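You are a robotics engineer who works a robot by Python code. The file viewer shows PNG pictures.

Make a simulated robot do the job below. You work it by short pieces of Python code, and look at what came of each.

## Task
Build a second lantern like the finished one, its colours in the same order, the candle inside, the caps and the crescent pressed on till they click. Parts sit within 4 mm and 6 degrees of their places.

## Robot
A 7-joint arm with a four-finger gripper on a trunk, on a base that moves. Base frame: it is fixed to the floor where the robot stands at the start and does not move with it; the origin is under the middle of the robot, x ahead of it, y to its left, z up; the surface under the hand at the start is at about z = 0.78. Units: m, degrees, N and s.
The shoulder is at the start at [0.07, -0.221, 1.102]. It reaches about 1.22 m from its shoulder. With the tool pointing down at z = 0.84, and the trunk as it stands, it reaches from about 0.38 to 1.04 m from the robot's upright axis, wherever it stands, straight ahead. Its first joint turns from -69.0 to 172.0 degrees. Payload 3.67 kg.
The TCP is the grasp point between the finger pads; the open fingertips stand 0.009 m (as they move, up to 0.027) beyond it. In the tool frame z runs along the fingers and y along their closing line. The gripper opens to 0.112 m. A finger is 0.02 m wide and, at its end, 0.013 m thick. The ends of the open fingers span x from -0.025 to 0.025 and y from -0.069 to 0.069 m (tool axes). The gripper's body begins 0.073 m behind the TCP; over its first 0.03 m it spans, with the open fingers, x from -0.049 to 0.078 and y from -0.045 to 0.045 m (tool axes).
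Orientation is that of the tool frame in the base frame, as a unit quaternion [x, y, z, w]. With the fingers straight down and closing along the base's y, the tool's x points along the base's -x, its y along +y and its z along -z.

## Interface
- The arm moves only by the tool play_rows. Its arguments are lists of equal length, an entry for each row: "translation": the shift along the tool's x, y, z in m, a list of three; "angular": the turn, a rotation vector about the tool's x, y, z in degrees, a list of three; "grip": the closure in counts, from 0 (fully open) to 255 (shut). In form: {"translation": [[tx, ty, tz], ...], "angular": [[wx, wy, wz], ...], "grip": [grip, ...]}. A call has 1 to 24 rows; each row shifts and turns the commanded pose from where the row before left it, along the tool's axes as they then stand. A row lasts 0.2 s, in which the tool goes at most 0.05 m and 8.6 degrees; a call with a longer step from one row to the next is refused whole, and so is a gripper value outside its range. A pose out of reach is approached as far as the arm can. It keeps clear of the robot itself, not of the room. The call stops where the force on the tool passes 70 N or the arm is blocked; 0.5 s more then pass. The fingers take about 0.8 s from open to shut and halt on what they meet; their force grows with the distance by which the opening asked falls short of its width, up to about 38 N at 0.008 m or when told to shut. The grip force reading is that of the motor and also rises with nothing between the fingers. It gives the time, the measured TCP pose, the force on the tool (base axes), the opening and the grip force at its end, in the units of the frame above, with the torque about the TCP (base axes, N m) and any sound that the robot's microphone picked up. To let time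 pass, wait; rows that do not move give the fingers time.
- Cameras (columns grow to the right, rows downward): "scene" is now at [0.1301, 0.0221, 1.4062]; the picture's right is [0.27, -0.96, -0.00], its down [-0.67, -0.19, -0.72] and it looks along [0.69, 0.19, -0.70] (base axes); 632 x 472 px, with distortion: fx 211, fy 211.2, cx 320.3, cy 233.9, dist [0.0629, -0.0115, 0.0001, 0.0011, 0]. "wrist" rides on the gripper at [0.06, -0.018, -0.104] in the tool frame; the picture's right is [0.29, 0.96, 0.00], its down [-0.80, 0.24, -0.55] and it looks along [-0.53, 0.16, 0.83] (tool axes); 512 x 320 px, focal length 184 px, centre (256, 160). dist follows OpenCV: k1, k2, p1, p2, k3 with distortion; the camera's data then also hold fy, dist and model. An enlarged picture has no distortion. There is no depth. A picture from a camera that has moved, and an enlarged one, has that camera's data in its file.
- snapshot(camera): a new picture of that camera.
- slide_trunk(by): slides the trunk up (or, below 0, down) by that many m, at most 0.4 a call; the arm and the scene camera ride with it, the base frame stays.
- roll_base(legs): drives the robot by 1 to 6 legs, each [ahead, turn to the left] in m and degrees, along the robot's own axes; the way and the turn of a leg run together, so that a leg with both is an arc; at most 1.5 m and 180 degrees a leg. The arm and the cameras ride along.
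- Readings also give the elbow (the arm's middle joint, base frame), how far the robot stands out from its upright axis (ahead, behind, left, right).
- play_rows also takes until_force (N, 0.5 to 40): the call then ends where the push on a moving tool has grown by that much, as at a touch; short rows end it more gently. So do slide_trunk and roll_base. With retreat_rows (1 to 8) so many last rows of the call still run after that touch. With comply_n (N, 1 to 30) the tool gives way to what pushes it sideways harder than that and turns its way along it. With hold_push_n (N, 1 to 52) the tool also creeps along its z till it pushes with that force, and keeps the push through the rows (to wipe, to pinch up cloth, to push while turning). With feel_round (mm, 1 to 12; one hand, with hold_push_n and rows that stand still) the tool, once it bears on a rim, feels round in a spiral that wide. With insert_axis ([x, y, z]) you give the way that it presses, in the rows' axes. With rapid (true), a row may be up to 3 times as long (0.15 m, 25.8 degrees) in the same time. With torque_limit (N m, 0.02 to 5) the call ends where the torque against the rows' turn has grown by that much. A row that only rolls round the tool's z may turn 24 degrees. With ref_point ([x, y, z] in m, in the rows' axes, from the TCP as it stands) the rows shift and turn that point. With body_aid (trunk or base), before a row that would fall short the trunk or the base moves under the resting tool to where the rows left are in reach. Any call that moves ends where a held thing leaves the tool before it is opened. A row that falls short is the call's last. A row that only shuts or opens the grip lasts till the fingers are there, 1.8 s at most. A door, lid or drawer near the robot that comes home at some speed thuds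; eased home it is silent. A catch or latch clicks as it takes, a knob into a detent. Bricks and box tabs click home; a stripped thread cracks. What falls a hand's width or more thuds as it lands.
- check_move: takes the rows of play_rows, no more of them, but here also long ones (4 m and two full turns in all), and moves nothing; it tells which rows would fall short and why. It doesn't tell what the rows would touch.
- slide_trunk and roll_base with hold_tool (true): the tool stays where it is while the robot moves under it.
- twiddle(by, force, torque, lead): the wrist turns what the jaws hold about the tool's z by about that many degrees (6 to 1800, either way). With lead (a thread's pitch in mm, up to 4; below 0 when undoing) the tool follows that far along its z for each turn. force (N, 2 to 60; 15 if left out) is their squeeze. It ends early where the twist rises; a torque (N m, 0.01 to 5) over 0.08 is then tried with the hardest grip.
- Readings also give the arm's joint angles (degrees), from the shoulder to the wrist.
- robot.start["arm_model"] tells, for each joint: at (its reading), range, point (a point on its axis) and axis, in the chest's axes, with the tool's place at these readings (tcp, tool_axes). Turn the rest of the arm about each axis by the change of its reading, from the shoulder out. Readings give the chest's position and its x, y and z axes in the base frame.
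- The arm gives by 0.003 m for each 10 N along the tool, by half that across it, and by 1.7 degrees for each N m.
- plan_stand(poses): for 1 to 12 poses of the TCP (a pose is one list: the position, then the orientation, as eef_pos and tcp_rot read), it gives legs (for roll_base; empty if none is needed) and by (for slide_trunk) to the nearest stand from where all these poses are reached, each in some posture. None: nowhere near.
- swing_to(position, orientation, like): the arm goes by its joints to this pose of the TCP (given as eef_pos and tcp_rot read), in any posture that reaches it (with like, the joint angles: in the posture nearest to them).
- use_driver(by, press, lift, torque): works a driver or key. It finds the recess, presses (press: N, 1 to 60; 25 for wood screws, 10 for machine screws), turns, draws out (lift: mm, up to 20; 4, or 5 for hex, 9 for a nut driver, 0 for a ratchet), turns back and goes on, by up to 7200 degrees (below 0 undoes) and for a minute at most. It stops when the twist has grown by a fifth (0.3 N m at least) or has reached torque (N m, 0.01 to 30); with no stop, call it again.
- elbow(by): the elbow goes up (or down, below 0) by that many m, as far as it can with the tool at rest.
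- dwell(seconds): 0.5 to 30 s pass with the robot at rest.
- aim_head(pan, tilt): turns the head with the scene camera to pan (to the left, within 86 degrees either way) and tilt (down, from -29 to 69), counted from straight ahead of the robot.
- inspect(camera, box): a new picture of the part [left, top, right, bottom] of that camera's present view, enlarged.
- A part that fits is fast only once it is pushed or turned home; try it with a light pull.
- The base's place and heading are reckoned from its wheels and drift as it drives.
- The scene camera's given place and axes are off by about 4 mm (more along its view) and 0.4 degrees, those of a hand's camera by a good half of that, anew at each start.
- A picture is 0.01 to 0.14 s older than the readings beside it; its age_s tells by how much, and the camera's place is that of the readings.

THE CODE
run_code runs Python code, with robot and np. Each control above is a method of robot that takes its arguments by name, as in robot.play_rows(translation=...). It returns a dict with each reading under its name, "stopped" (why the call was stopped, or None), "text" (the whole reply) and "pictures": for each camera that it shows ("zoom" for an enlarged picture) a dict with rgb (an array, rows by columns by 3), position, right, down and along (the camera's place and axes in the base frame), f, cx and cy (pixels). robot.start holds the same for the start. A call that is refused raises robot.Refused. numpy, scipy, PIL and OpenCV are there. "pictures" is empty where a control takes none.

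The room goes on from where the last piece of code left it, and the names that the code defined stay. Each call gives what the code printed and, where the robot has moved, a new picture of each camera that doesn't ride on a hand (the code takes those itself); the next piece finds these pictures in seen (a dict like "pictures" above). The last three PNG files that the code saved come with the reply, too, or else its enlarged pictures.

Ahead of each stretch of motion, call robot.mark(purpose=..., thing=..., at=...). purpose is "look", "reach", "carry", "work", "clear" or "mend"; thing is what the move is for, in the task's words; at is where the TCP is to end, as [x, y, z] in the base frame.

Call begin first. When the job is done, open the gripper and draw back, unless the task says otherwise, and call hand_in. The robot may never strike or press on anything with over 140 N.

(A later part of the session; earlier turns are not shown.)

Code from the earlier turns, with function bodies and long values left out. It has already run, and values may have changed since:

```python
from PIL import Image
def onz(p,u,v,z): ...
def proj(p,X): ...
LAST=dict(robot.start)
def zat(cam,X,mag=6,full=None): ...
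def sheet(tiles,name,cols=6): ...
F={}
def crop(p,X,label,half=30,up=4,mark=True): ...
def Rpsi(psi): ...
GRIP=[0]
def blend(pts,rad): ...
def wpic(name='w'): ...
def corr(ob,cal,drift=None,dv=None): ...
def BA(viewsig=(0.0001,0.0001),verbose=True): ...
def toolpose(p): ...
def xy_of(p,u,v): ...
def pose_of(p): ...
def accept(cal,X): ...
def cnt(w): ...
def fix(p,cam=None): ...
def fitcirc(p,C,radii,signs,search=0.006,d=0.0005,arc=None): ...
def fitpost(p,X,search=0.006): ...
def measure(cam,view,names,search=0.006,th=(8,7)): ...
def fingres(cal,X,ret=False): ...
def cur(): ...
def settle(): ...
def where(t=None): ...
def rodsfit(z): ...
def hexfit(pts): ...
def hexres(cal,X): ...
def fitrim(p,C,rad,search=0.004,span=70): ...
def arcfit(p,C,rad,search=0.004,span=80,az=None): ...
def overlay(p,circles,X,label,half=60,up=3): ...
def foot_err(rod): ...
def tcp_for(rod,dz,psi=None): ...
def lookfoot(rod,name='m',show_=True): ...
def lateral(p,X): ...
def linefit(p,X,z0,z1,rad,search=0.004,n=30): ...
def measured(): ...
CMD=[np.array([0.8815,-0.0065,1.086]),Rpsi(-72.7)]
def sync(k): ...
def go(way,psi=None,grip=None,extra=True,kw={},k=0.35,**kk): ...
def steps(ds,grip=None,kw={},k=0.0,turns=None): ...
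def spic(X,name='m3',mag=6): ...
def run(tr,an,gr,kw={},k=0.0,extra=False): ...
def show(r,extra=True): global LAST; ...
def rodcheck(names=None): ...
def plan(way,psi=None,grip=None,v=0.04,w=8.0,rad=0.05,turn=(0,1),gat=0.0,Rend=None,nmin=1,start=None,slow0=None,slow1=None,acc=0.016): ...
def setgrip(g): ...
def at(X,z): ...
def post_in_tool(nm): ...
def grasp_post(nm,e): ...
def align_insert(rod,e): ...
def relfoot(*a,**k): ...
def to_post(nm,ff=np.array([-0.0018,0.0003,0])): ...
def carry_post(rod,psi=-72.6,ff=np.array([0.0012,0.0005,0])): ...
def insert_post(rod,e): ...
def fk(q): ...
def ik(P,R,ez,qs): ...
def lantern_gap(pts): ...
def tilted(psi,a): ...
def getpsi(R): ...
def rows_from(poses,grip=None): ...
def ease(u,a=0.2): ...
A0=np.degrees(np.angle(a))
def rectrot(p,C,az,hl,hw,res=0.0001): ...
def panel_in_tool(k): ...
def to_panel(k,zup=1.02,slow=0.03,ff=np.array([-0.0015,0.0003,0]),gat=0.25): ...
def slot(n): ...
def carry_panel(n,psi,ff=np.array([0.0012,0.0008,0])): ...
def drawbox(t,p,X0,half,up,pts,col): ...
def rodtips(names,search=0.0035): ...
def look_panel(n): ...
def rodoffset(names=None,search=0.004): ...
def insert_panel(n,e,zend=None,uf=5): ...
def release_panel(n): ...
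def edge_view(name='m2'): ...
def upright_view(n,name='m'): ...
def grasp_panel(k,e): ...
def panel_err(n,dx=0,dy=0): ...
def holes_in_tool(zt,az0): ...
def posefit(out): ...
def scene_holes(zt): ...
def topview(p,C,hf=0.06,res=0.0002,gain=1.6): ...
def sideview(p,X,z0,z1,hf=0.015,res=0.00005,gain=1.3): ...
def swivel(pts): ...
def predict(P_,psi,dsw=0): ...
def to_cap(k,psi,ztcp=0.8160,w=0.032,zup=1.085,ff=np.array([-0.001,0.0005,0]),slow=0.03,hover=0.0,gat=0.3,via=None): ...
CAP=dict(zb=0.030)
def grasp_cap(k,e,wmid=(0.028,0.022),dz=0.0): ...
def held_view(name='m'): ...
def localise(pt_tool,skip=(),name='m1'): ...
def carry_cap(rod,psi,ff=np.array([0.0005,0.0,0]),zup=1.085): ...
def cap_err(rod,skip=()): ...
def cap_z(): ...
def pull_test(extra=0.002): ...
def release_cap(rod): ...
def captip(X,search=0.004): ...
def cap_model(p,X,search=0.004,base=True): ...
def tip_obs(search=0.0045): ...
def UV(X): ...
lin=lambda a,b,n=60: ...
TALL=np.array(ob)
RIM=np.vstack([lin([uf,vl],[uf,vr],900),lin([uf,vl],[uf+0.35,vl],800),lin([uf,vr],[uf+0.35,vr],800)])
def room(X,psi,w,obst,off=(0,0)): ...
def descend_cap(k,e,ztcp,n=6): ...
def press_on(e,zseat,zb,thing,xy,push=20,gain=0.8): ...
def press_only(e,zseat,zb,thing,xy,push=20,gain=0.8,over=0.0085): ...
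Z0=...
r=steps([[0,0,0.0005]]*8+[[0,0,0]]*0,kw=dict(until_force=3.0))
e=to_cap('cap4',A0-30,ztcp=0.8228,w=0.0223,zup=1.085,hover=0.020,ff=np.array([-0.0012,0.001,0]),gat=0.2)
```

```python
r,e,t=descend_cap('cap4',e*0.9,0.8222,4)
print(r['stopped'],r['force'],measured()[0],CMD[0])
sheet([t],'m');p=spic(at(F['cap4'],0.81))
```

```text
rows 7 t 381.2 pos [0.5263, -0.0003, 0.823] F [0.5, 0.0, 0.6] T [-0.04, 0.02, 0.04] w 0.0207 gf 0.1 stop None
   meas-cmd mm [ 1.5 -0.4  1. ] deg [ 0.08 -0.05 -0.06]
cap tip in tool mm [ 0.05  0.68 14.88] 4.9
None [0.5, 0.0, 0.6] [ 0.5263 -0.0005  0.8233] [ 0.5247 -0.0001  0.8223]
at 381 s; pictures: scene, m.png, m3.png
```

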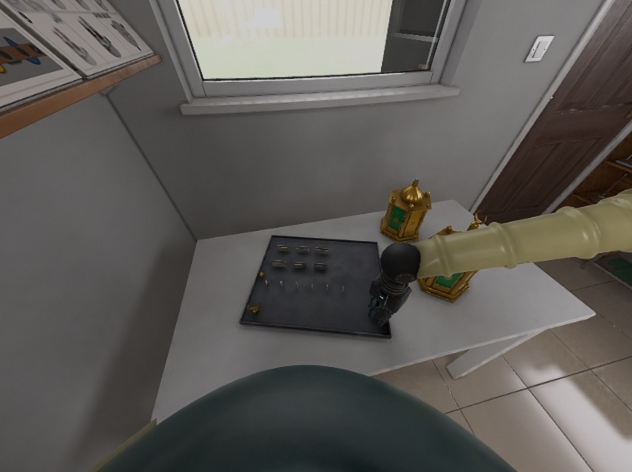

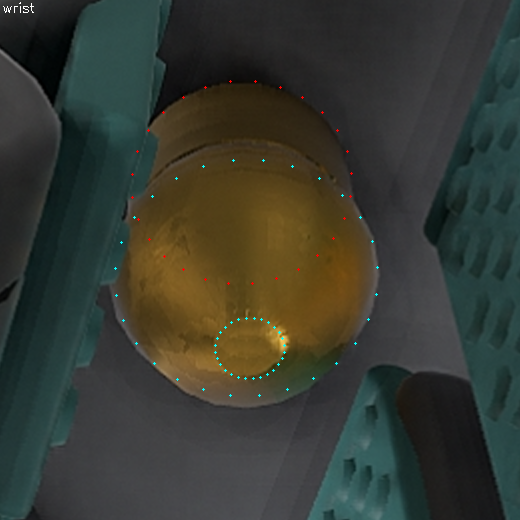

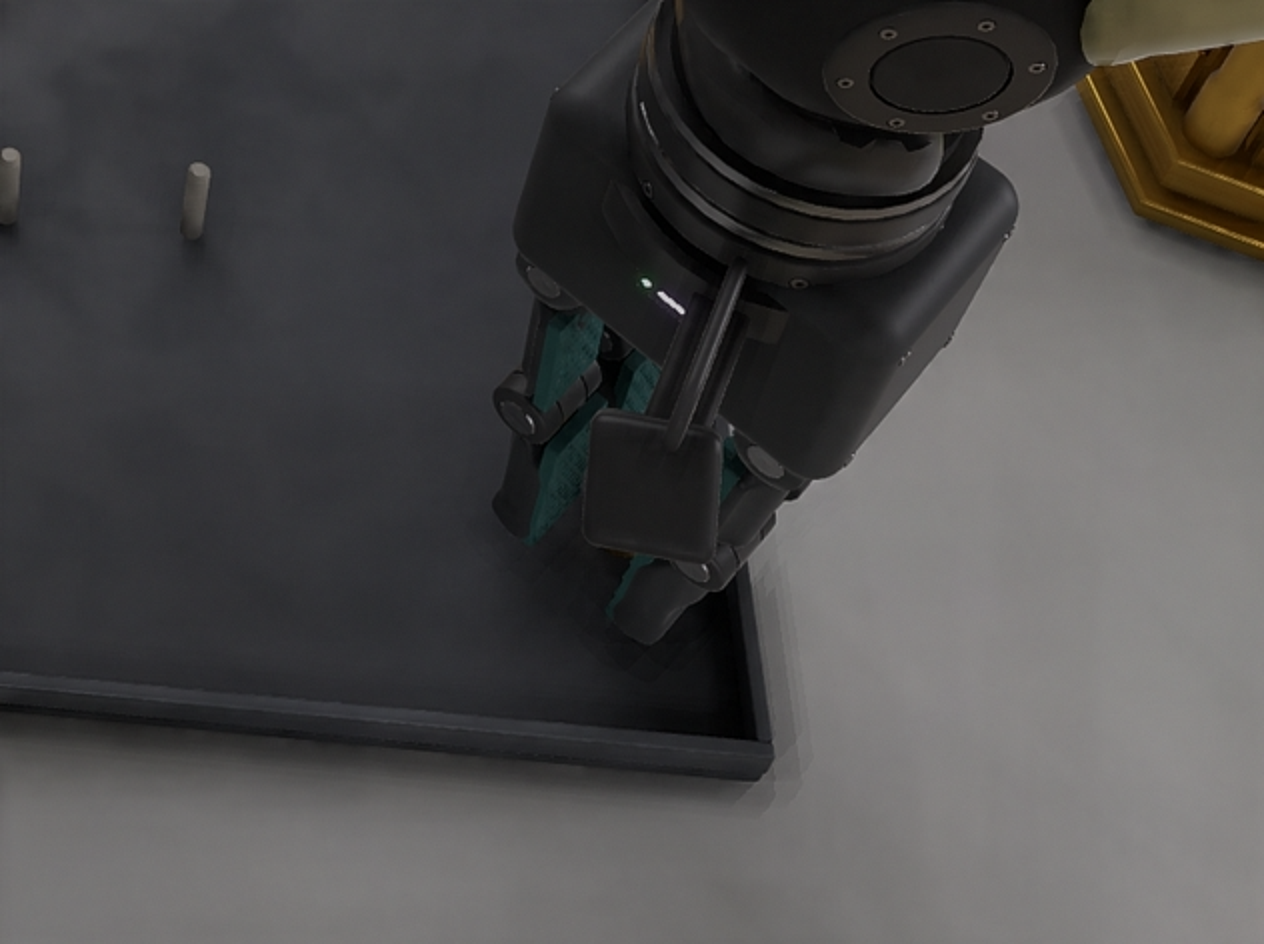

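```python
grasp_cap('cap4',np.array([0,0.0003,0]),wmid=(0.0223,0.0223),dz=-0.0011)
sheet([held_view()],'m');p=wpic()
```

```text
rows 3 t 382.3 pos [0.5254, -0.0011, 0.8227] F [-0.5, 0.0, 0.7] T [-0.03, -0.02, 0.0] w 0.013 gf 37.6 stop None
   meas-cmd mm [ 1.3 -0.2  1.3] deg [ 0.04 -0.03 -0.07]
cap foot below TCP 0.036305185404786444
at 382 s; pictures: scene, m.png, w.png
```

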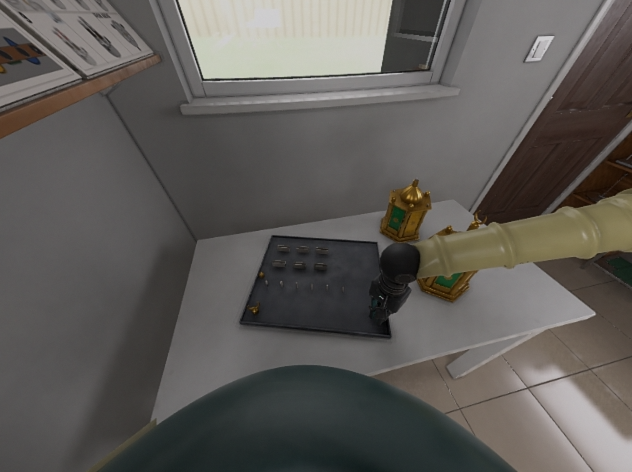

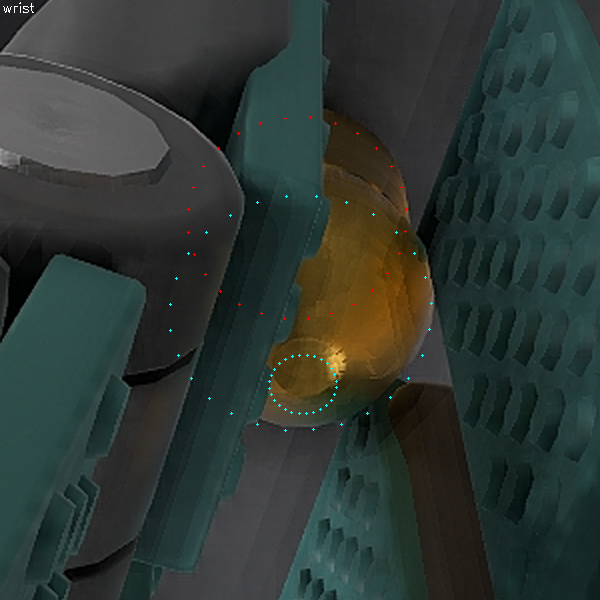

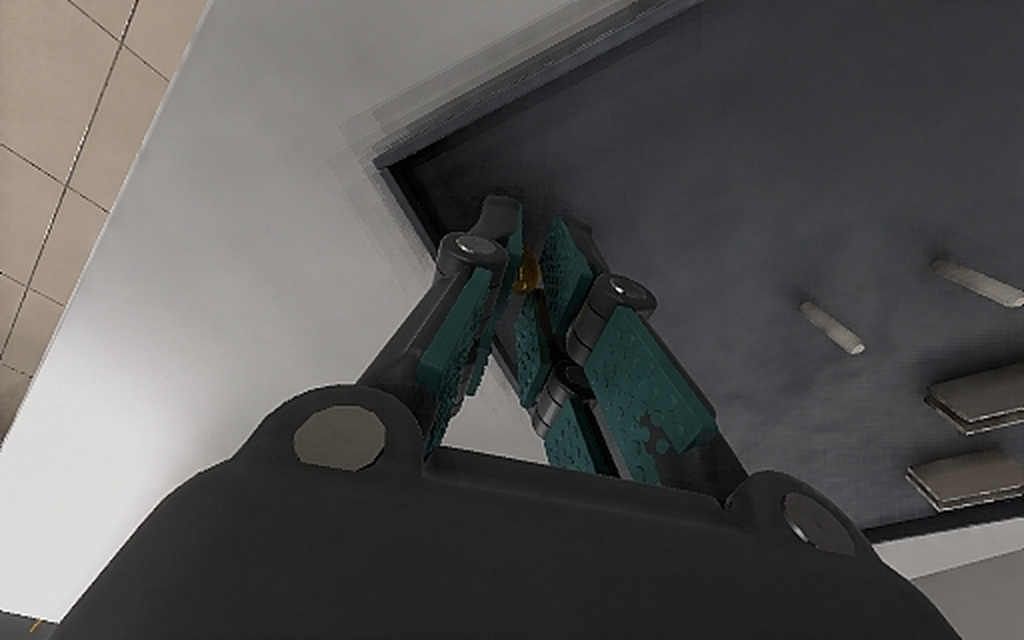

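```python
ts=[]
for zb in (0.0373,0.0381,0.0389):
    CAP['zb']=zb;ts.append(held_view())
sheet(ts,'m')
```

```text
at 382 s; pictures: m.png
```

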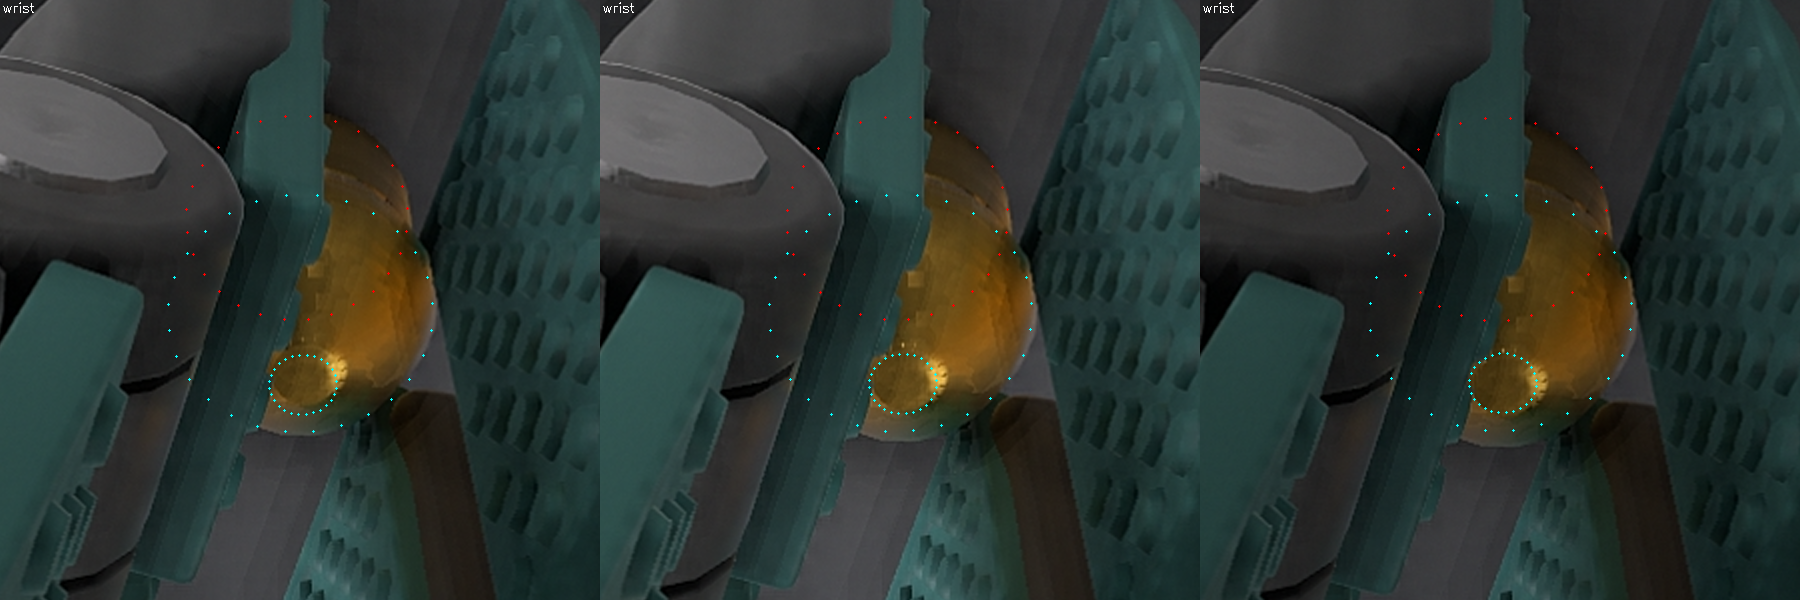

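```python
CAP['zb']=0.0375
pr=predict(at(F['rod2'],0.975),A0-30,-8);print(pr)
assert pr[3]>0.06
e=carry_cap('rod2',A0-30,ff=np.array([0.0005,0.001,0]),zup=1.045);sheet([held_view()],'m');p=spic(at(F['rod2'],0.95))
```

```text
(16, array([ 110.,   37.,   70.,   88.,  106.,   83., -102.]), array([ 0.618, -0.432,  1.243]), np.float64(0.103))
rows 19 t 386.6 pos [0.9228, -0.0626, 0.9902] F [0.3, 0.4, 0.6] T [-0.04, 0.01, 0.01] w 0.013 gf 38.0 stop None
   q [114.2, 36.5, 65.4, 87.7, 109.9, 81.6, -103.1] elbow [0.6142, -0.4249, 1.2692]
   meas-cmd mm [ 0.3 -2.4  0.6] deg [ 0.12 -0.06 -0.05]
tips mm {'rod3': [0.8, -0.4], 'rod4': [0.9, -0.1], 'rod5': [0.4, -1.0]}
  shift [-0.96  0.16  0.42] [ 0.03 -0.05  0.06] max res 1.9
cap foot - rod tip mm [-0.39 -1.25  5.91]
at 387 s; pictures: scene, m1.png, m.png, m3.png
```

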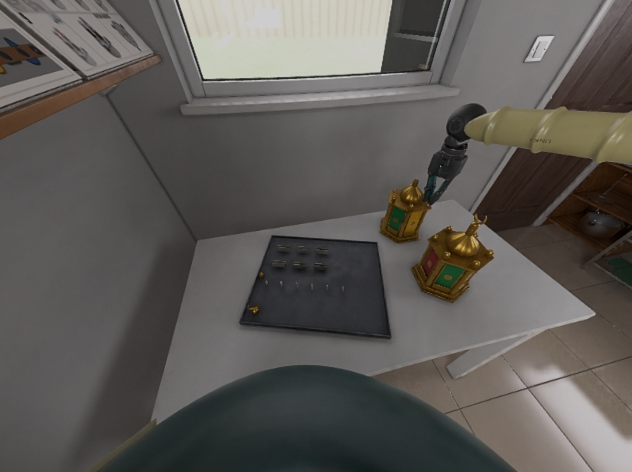

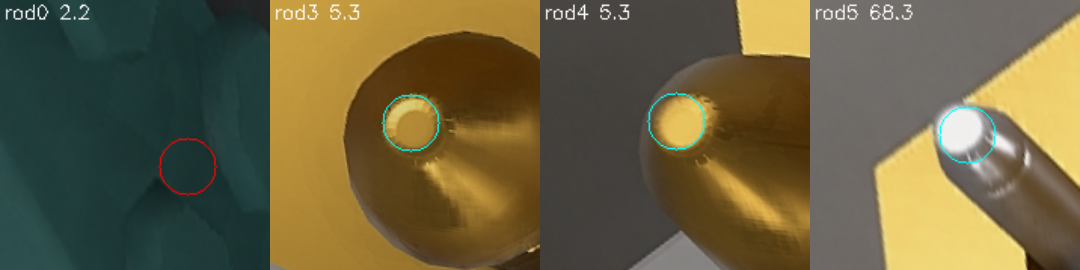

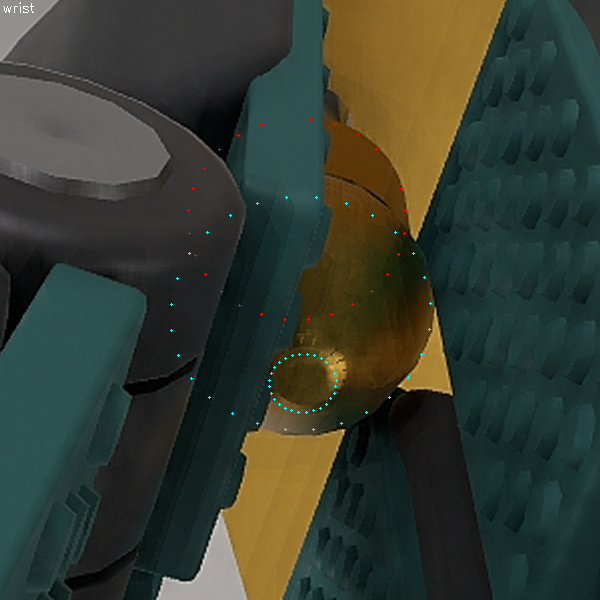

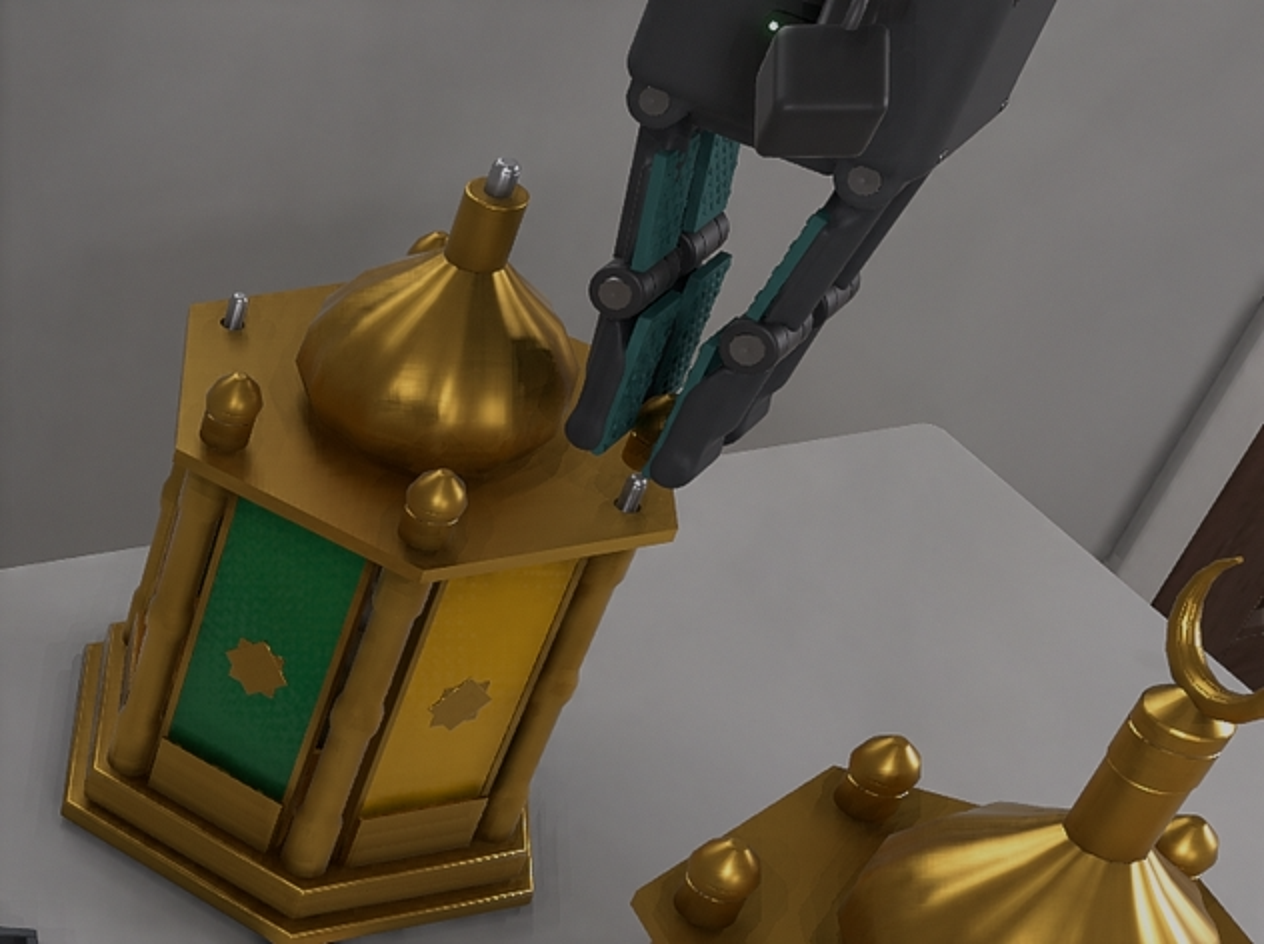

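```python
def light_pull(N=2.0):
    z0=measured()[0][2];up=z0-CMD[0][2]-0.0003
    r=steps([[0,0,up*0.4],[0,0,up*0.35],[0,0,up*0.25],[0,0,0],[0,0,0]]) if up>0.001 else LAST
    f=r['force'][2]
    r=steps([[0,0,0.0005]]*10,kw=dict(until_force=float(np.clip(f+N,1.5,6))))
    rose=measured()[0][2]-z0;print('rose mm',round(rose*1000,1));return bool(r['stopped']) and 'heard' not in r
ok,r=press_only(np.array([-0.00065,-0.00115,0]),0.9365,CAP['zb'],'cap',F['rod2'],over=0.008);print(ok)
if ok: print('holds',light_pull())
sheet([held_view()],'m');p=spic(at(F['rod2'],0.95))
```

```text
rows 8 t 388.7 pos [0.9239, -0.0618, 0.9792] F [0.5, -2.6, 0.5] T [-0.08, 0.0, 0.0] w 0.013 gf 37.8 stop None
   meas-cmd mm [ 0.5 -1.5  0.7] deg [-0.04 -0.01 -0.05]
foot z 0.9413
rows 9 t 390.8 pos [0.9217, -0.0639, 0.9745] F [2.3, -4.3, 16.5] T [-0.02, 0.0, 0.0] w 0.013 gf 38.2 stop None
   ** heard snap
   meas-cmd mm [ 0.1 -2.   8.7] deg [ 0.11 -0.24 -0.09]
foot z 0.9367
True
rows 5 t 391.9 pos [0.9218, -0.0638, 0.9745] F [0.1, -2.2, -1.9] T [0.04, -0.01, -0.05] w 0.013 gf 37.7 stop None
   ** mean force [0.54, -2.33, -0.27]
   meas-cmd mm [ 0.2 -1.8  0.2] deg [ 0.14 -0.07  0.02]
rows 10 t 393.2 pos [0.9218, -0.0638, 0.9745] F [-0.6, -2.2, -3.1] T [0.01, -0.02, -0.02] w 0.013 gf 37.8 stop stopped in row 4: the force on the tool changed by as much as was asked; th
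   meas-cmd mm [ 0.1 -1.8  0. ] deg [ 0.14 -0.03  0.01]
rose mm -0.1
holds True
at 393 s; pictures: scene, m.png, m3.png
```

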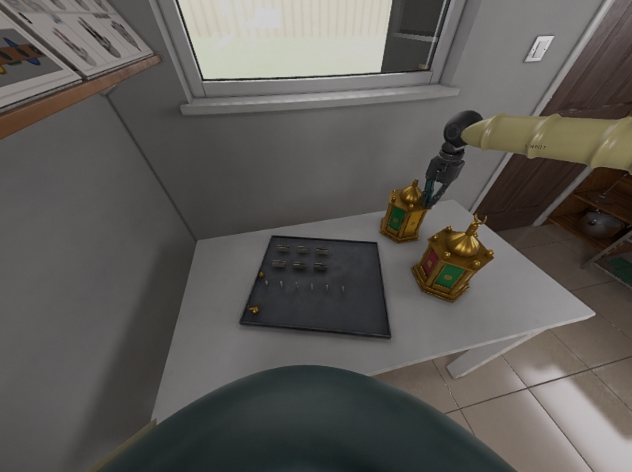

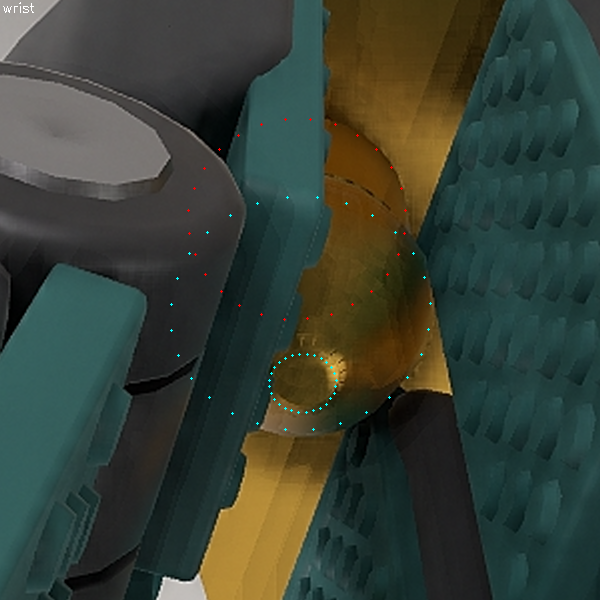

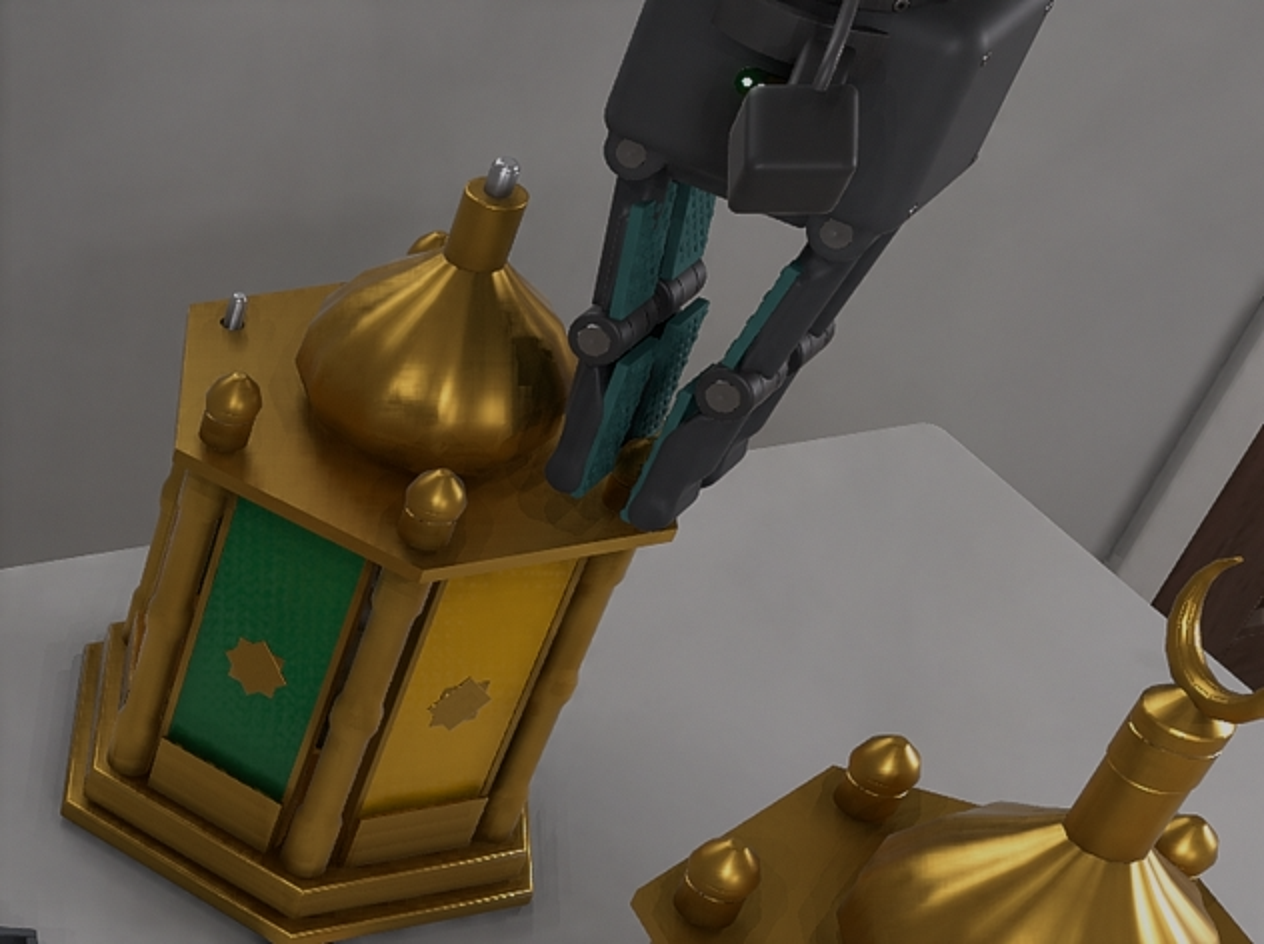

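```python
pc=fix(zat('scene',np.array([0.392,0.343,0.815]),6));pm=fix(zat('scene',np.array([0.750,-0.157,1.04]),6))
t1=crop(pc,np.array([0.392,0.343,0.812]),'loose',75,6,False);t2=crop(pm,np.array([0.750,-0.157,1.035]),'model',75,6,False)
sheet([np.clip(t1*1.5,0,255),np.clip(t2*1.3,0,255)],'m')
print(pc['rgb'].shape,pc['f'],pc['position'],proj(pc,np.array([0.392,0.343,0.812])),proj(pm,np.array([0.750,-0.157,1.035])))
```

```text
(472, 632, 3) 1282.5 [0.1976 0.0452 1.4059] [[314.0836 246.9363]] [[318.3228 241.7014]]
at 393 s; pictures: m.png
```

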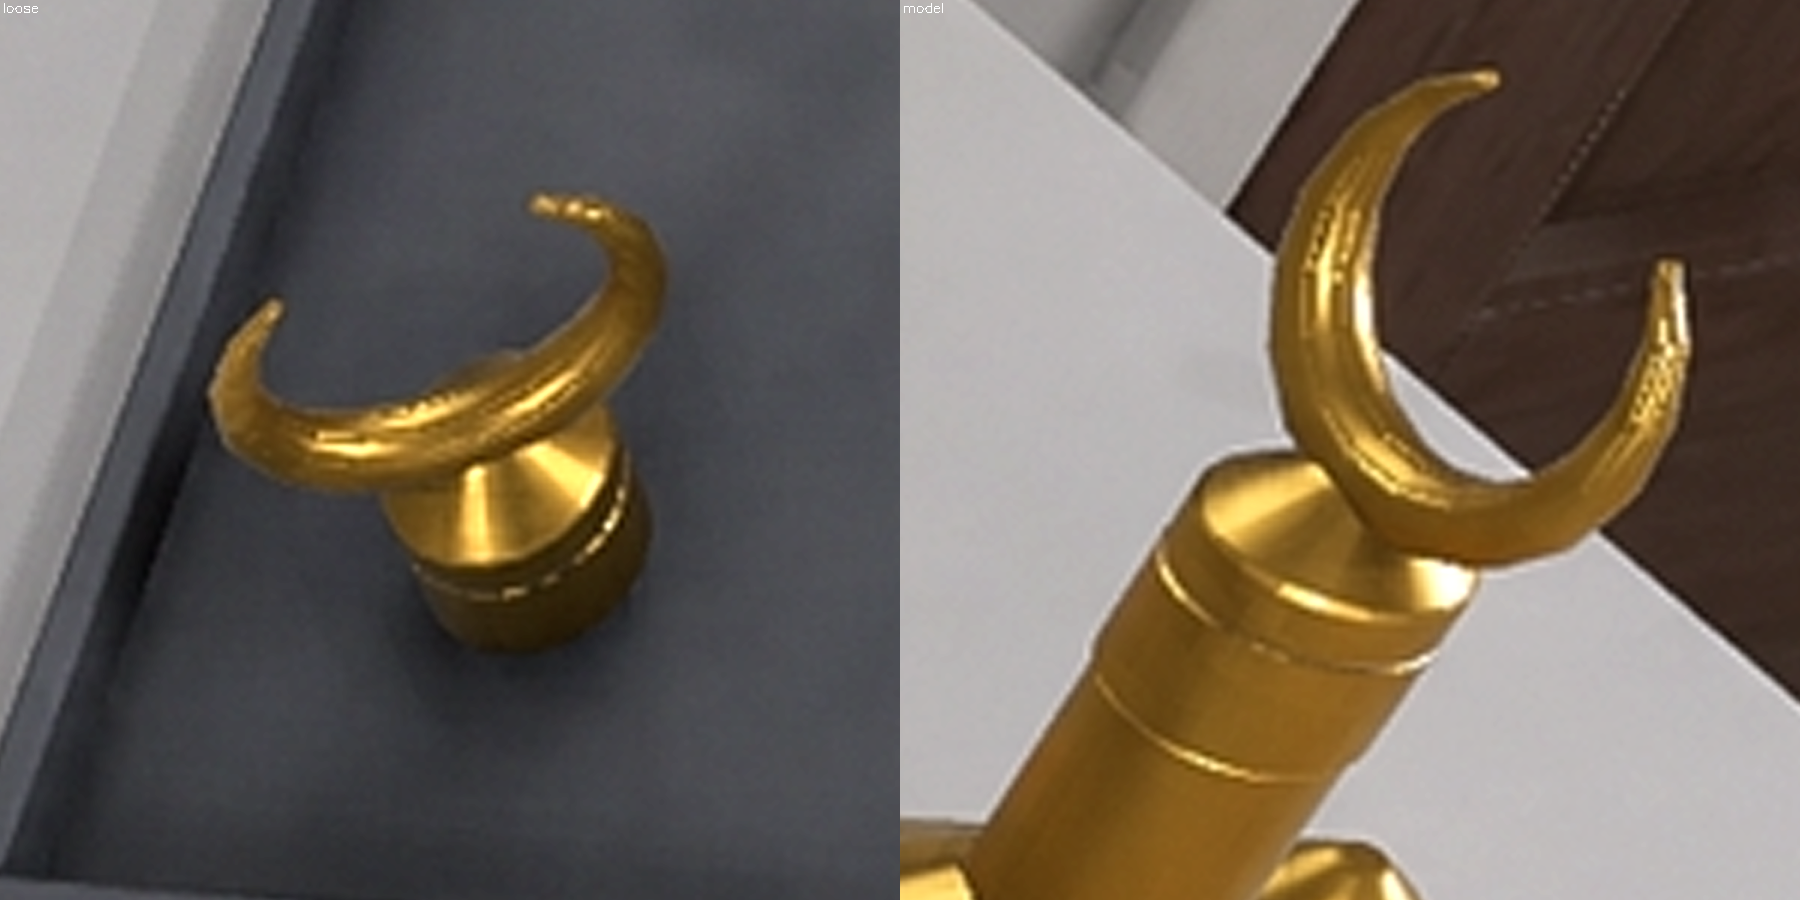

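```python
def uvc(p,X,x,y,half=75,up=6):
    u0,v0=proj(p,X)[0];return u0+(x+0.5)/up-half,v0+(y+0.5)/up-half
XL=np.array([0.392,0.343,0.812]);XM=np.array([0.750,-0.157,1.035])
def circ(pts):
    pts=np.array(pts)[:,:2];A_=np.c_[2*pts,np.ones(len(pts))];s=np.linalg.lstsq(A_,(pts**2).sum(1),rcond=None)[0];return s[:2],np.sqrt(s[2]+s[:2]@s[:2])
foot=[onz(pc,*uvc(pc,XL,x,y),0.7855) for x,y in[(438,617),(470,644),(517,655),(570,642),(620,603),(648,555),(652,520)]]
cL,rL=circ(foot);print('loose foot',cL,rL)
for z in np.arange(0.826,0.846,0.003):
    a=onz(pc,*uvc(pc,XL,272,306),z);b=onz(pc,*uvc(pc,XL,541,203),z);print(round(z,3),((a+b)/2)[:2].round(4),round(np.linalg.norm(a-b),4),round(np.degrees(np.arctan2(*(a-b)[[1,0]])),1))
for z in (1.0145,):
    seam=[onz(pm,*uvc(pm,XM,x-900,y),z) for x,y in[(1097,682),(1130,718),(1180,751),(1240,775),(1290,781),(1325,777)]];print('model seam',circ(seam))
for z in np.arange(1.056,1.074,0.003):
    a=onz(pm,*uvc(pm,XM,590,77),z);b=onz(pm,*uvc(pm,XM,768,268),z);print(round(z,3),((a+b)/2)[:2].round(4),round(np.linalg.norm(a-b),4),round(np.degrees(np.arctan2(*(a-b)[[1,0]])),1))
```

```text
loose foot [0.3964 0.3442] 0.009364975964008879
0.826 [0.3999 0.3492] 0.0217 137.6
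0.829 [0.3989 0.3476] 0.0216 137.6
0.832 [0.3978 0.346 ] 0.0215 137.6
0.835 [0.3968 0.3444] 0.0214 137.6
0.838 [0.3957 0.3429] 0.0213 137.6
0.841 [0.3947 0.3413] 0.0211 137.6
0.844 [0.3936 0.3397] 0.021 137.6
model seam (array([ 0.7458, -0.158 ]), np.float64(0.009380696881452547))
1.056 [ 0.7594 -0.163 ] 0.0219 26.2
1.059 [ 0.7546 -0.1612] 0.0217 26.2
1.062 [ 0.7497 -0.1594] 0.0215 26.2
1.065 [ 0.7449 -0.1576] 0.0213 26.2
1.068 [ 0.7401 -0.1558] 0.0211 26.2
1.071 [ 0.7353 -0.154 ] 0.0209 26.2
1.074 [ 0.7305 -0.1523] 0.0207 26.2
at 393 s; pictures: none, as the robot has not moved
```

```python
CM=np.array([0.7458,-0.158,0.9597])
pq=fix(zat('scene',CM+[0,0,0.01],4))
ts=[]
for i in range(6):
    a=np.radians(30.6+60*i);Xc=CM+0.0678*np.array([np.cos(a),np.sin(a),0]);p_=fix(zat('scene',Xc,6));ts.append((p_,Xc,crop(p_,Xc,str(i),30,5)))
sheet([np.clip(t[2]*1.3,0,255) for t in ts],'m',3);TS=ts
Image.fromarray(pq['rgb']).resize((1264,944),Image.BICUBIC).save('m3.png')
```

```text
at 393 s; pictures: m.png, m3.png
```

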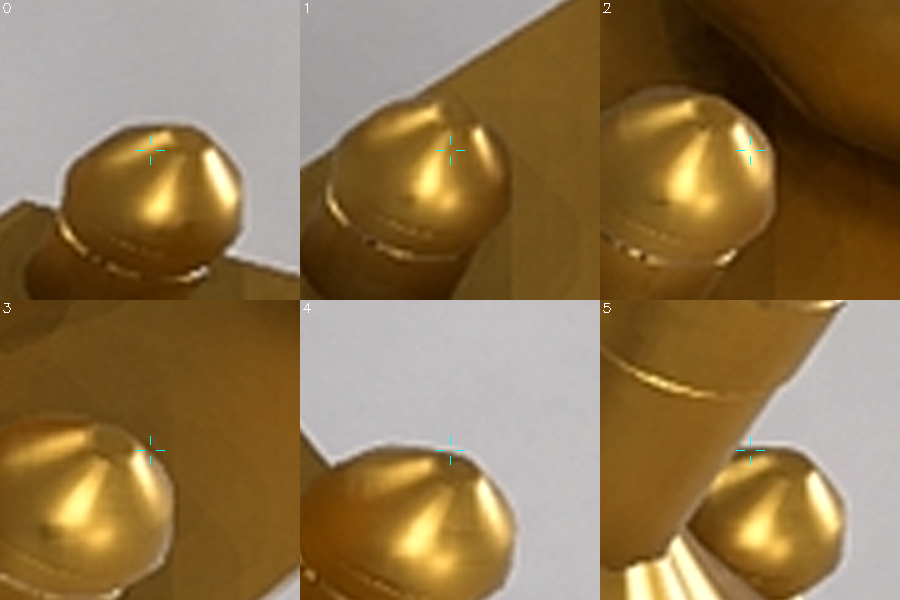

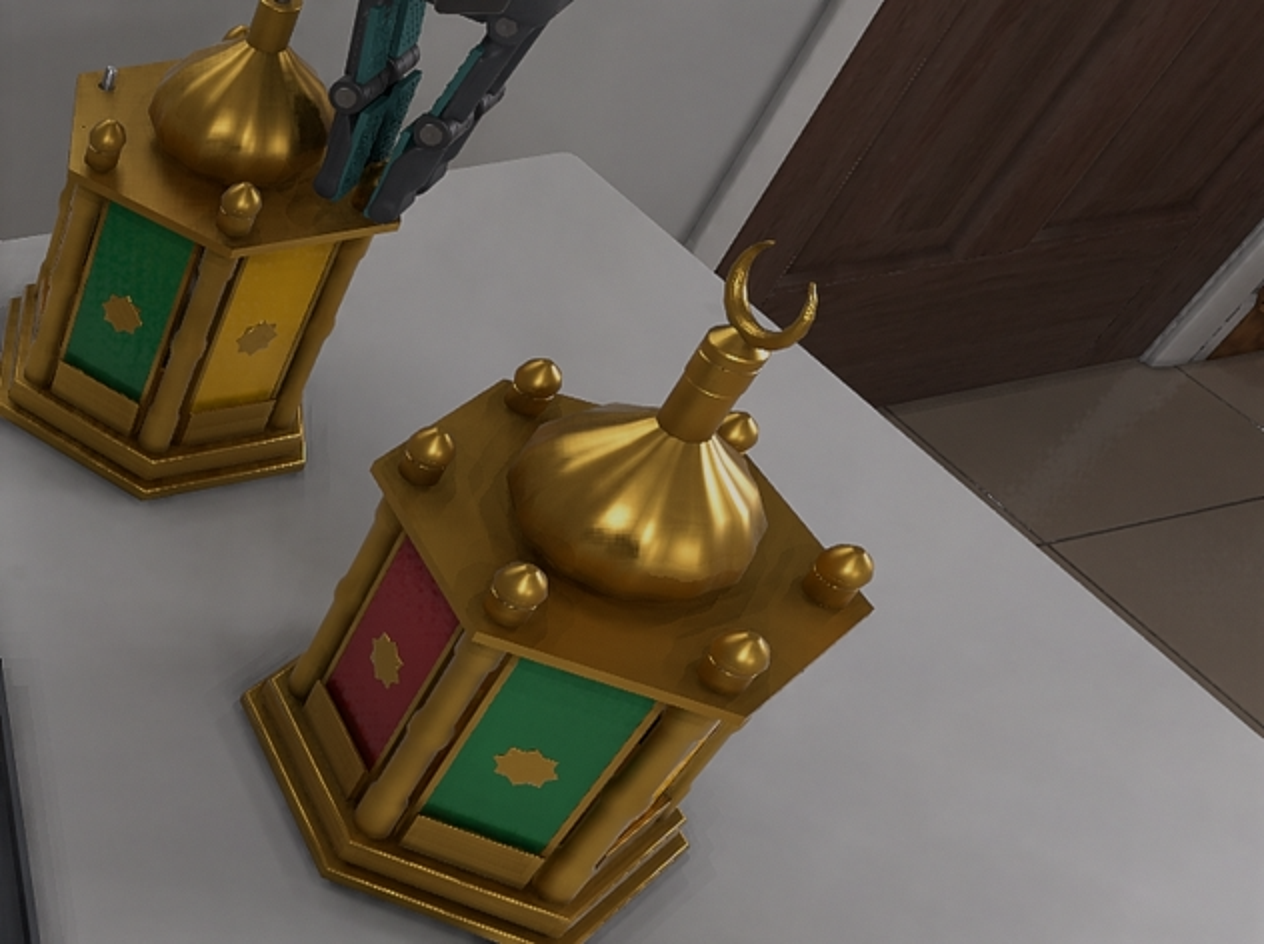

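```python
pts=np.array([onz(p_,*uvc(p_,Xc,x,y,30,5),0.9597) for (p_,Xc,_),(x,y) in zip(TS,[(190,137),(155,113),(112,110),(111,139),(158,164),(188,162)])])
c=pts.mean(0);d=pts-c;print(c,np.hypot(d[:,0],d[:,1]).round(4),(np.degrees(np.arctan2(d[:,1],d[:,0]))%60).round(1))
```

```text
[ 0.7476 -0.1583  0.9597] [0.0677 0.0679 0.0679 0.0678 0.068  0.0674] [27.2 27.3 27.2 27.4 27.6 27.3]
at 393 s; pictures: none, as the robot has not moved
```

```python
F['cres']=np.array([0.3965,0.3443,0.7855])
for w in (0.018,0.022,0.026,0.030): print(w,round(room(F['cres'],-42.4,w,RIM),4))
print([ (ps,round(room(F['cap0'],ps,0.021,TALL),4)) for ps in (-23.25,-45,-72)])
release_cap('rod2')
e=to_cap('cap0',A0-30,ztcp=0.8228,w=0.022,zup=1.072,hover=0.020,ff=np.array([-0.0012,0.001,0]),gat=0.2)
print(GRIP,measured()[0],CMD[0]);p=wpic()
```

```text
0.018 -0.0007
0.022 -0.0014
0.026 -0.0022
0.03 -0.0028
[(-23.25, np.float64(0.0157)), (-45, np.float64(0.015)), (-72, np.float64(0.0063))]
rows 1 t 394.0 pos [0.9238, -0.0626, 0.9756] F [0.0, 0.0, -0.5] T [-0.02, 0.0, 0.03] w 0.0215 gf 0.0 stop None
   ** mean force [-0.09, -0.44, -0.59]
   meas-cmd mm [ 0.7 -1.3  1.3] deg [ 0.15  0.04 -0.04]
rows 23 t 399.0 pos [0.5099, 0.3988, 0.8423] F [0.5, 0.9, -0.3] T [0.0, -0.01, -0.04] w 0.0215 gf 0.1 stop None
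   q [112.5, -10.1, 67.6, 101.0, 109.3, 61.3, -46.9] elbow [0.6218, -0.0142, 1.2883]
   meas-cmd mm [ 2.6 -0.4 -0.7] deg [ 0.14  0.12 -0.11]
cap tip in tool mm [ 1.19 -2.11 33.3 ] 4.6
[206] [0.5101 0.3998 0.8421] [0.5084 0.4001 0.8425]
at 399 s; pictures: scene, m.png, w.png
```

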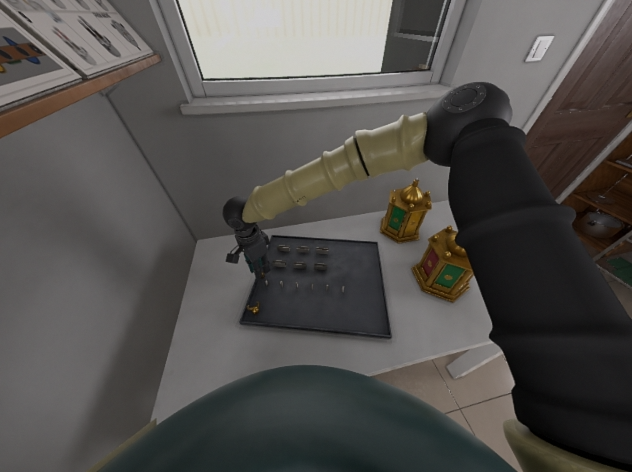

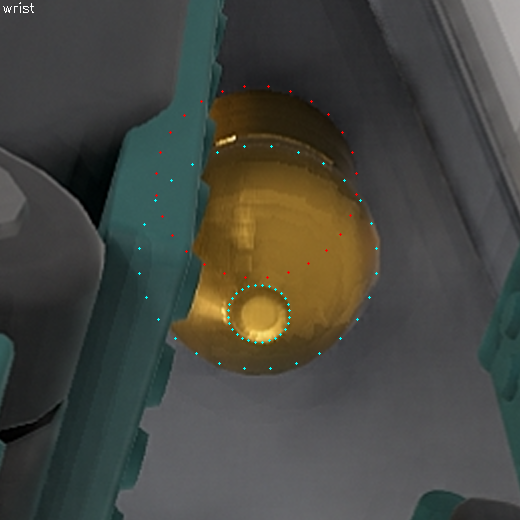

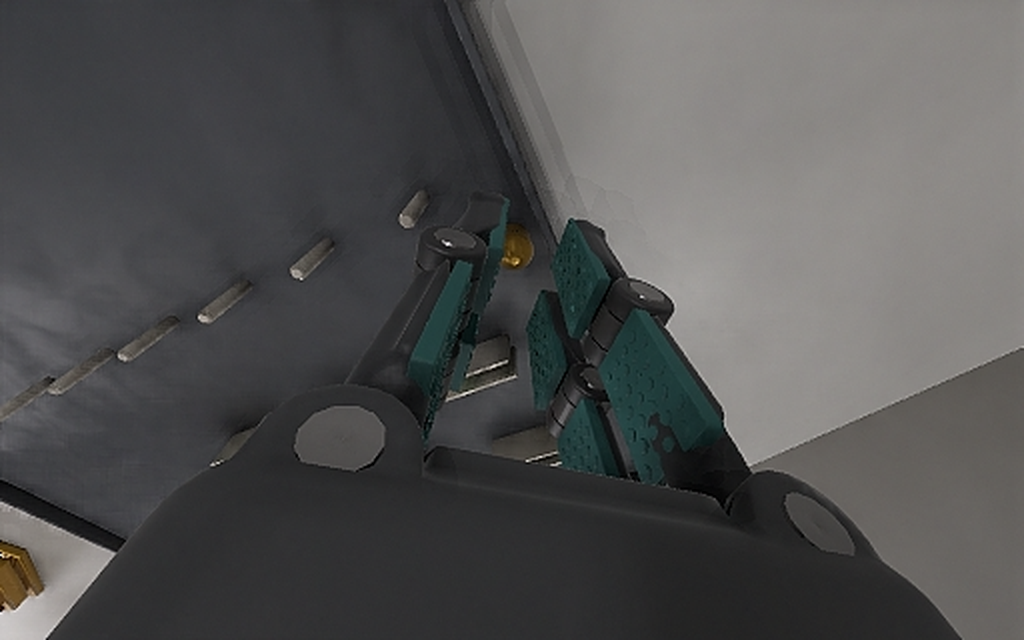

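```python
r,e,t=descend_cap('cap0',e*0.8,0.8220,4)
print(r['stopped'],r['force'],measured()[0],CMD[0])
sheet([t],'m');p=spic(at(F['cap0'],0.81))
```

```text
rows 7 t 400.7 pos [0.5087, 0.3994, 0.8229] F [-0.1, 0.7, -1.1] T [0.04, 0.02, -0.02] w 0.0215 gf 0.1 stop None
   meas-cmd mm [1.8 1.3 0.7] deg [ 0.03 -0.01  0.03]
cap tip in tool mm [-1.02 -0.97 14.3 ] 4.6
None [-0.1, 0.7, -1.1] [0.5087 0.4002 0.8229] [0.5069 0.3989 0.8222]
at 401 s; pictures: scene, m.png, m3.png
```

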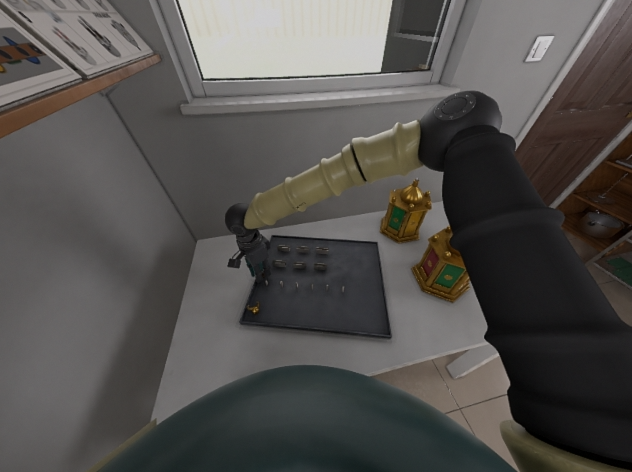

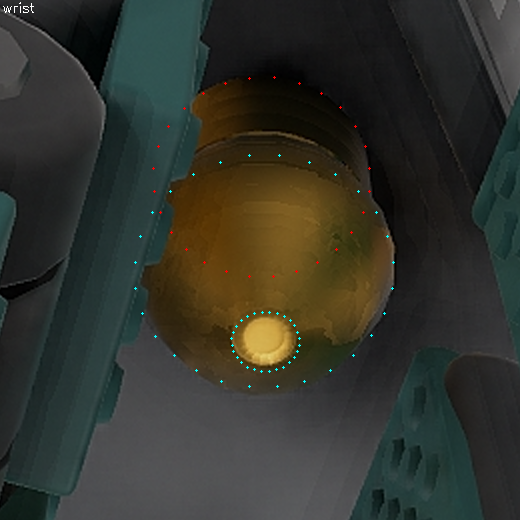

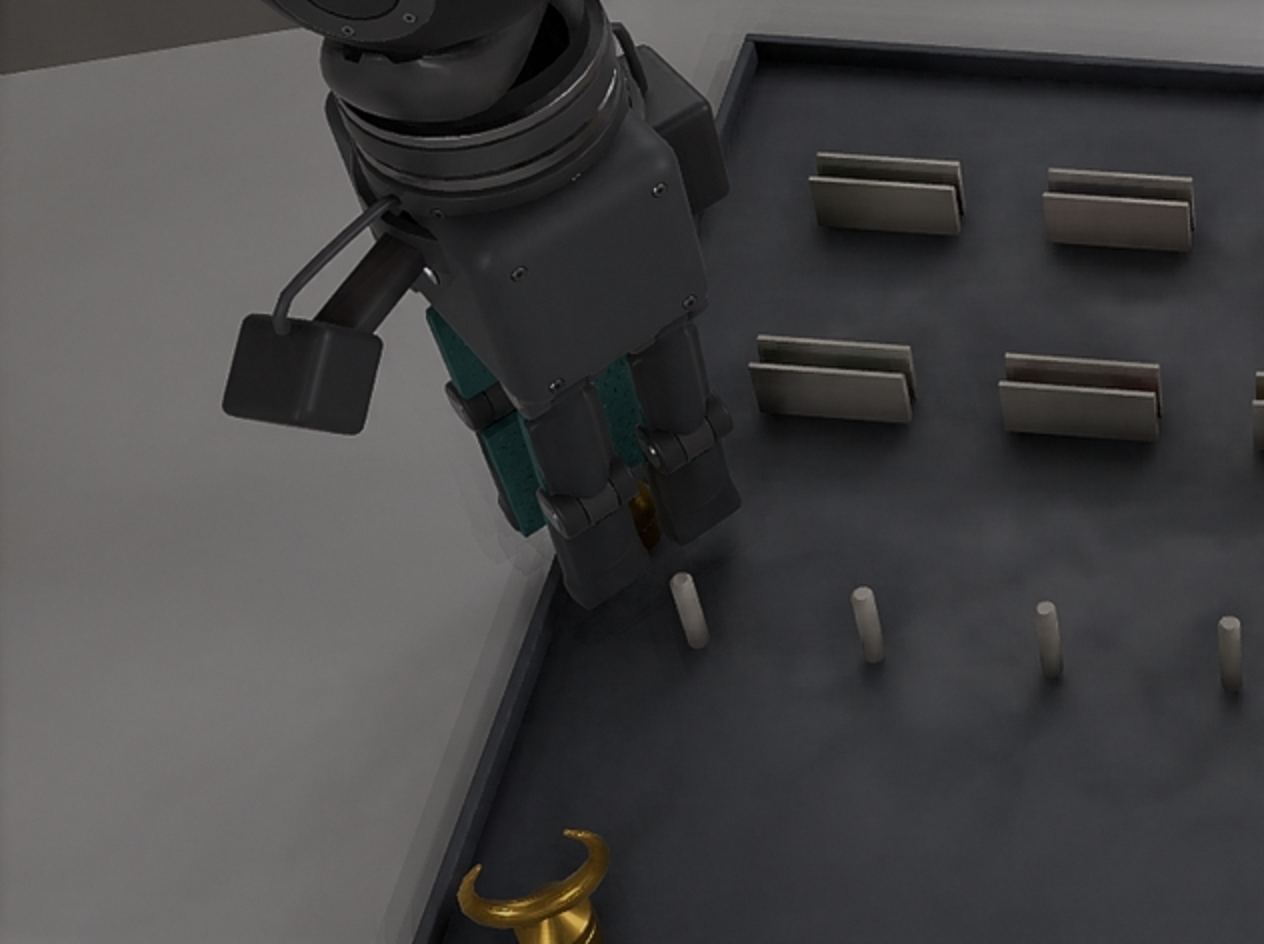

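```python
grasp_cap('cap0',np.array([-0.0009,-0.0008,0]),wmid=(0.022,0.022),dz=-0.0011)
z_=CAP['zb'];ts=[]
for zb in (0.0360,0.0370,0.0380):
    CAP['zb']=zb;ts.append(held_view())
CAP['zb']=z_;sheet(ts,'m')
```

```text
rows 3 t 401.5 pos [0.5087, 0.3983, 0.8231] F [-1.0, 1.2, 1.2] T [0.07, -0.03, -0.02] w 0.0127 gf 38.0 stop None
   meas-cmd mm [1.1 0.5 1.4] deg [ 0.13  0.02 -0.  ]
cap foot below TCP 0.0363571044912544
at 402 s; pictures: scene, m.png
```

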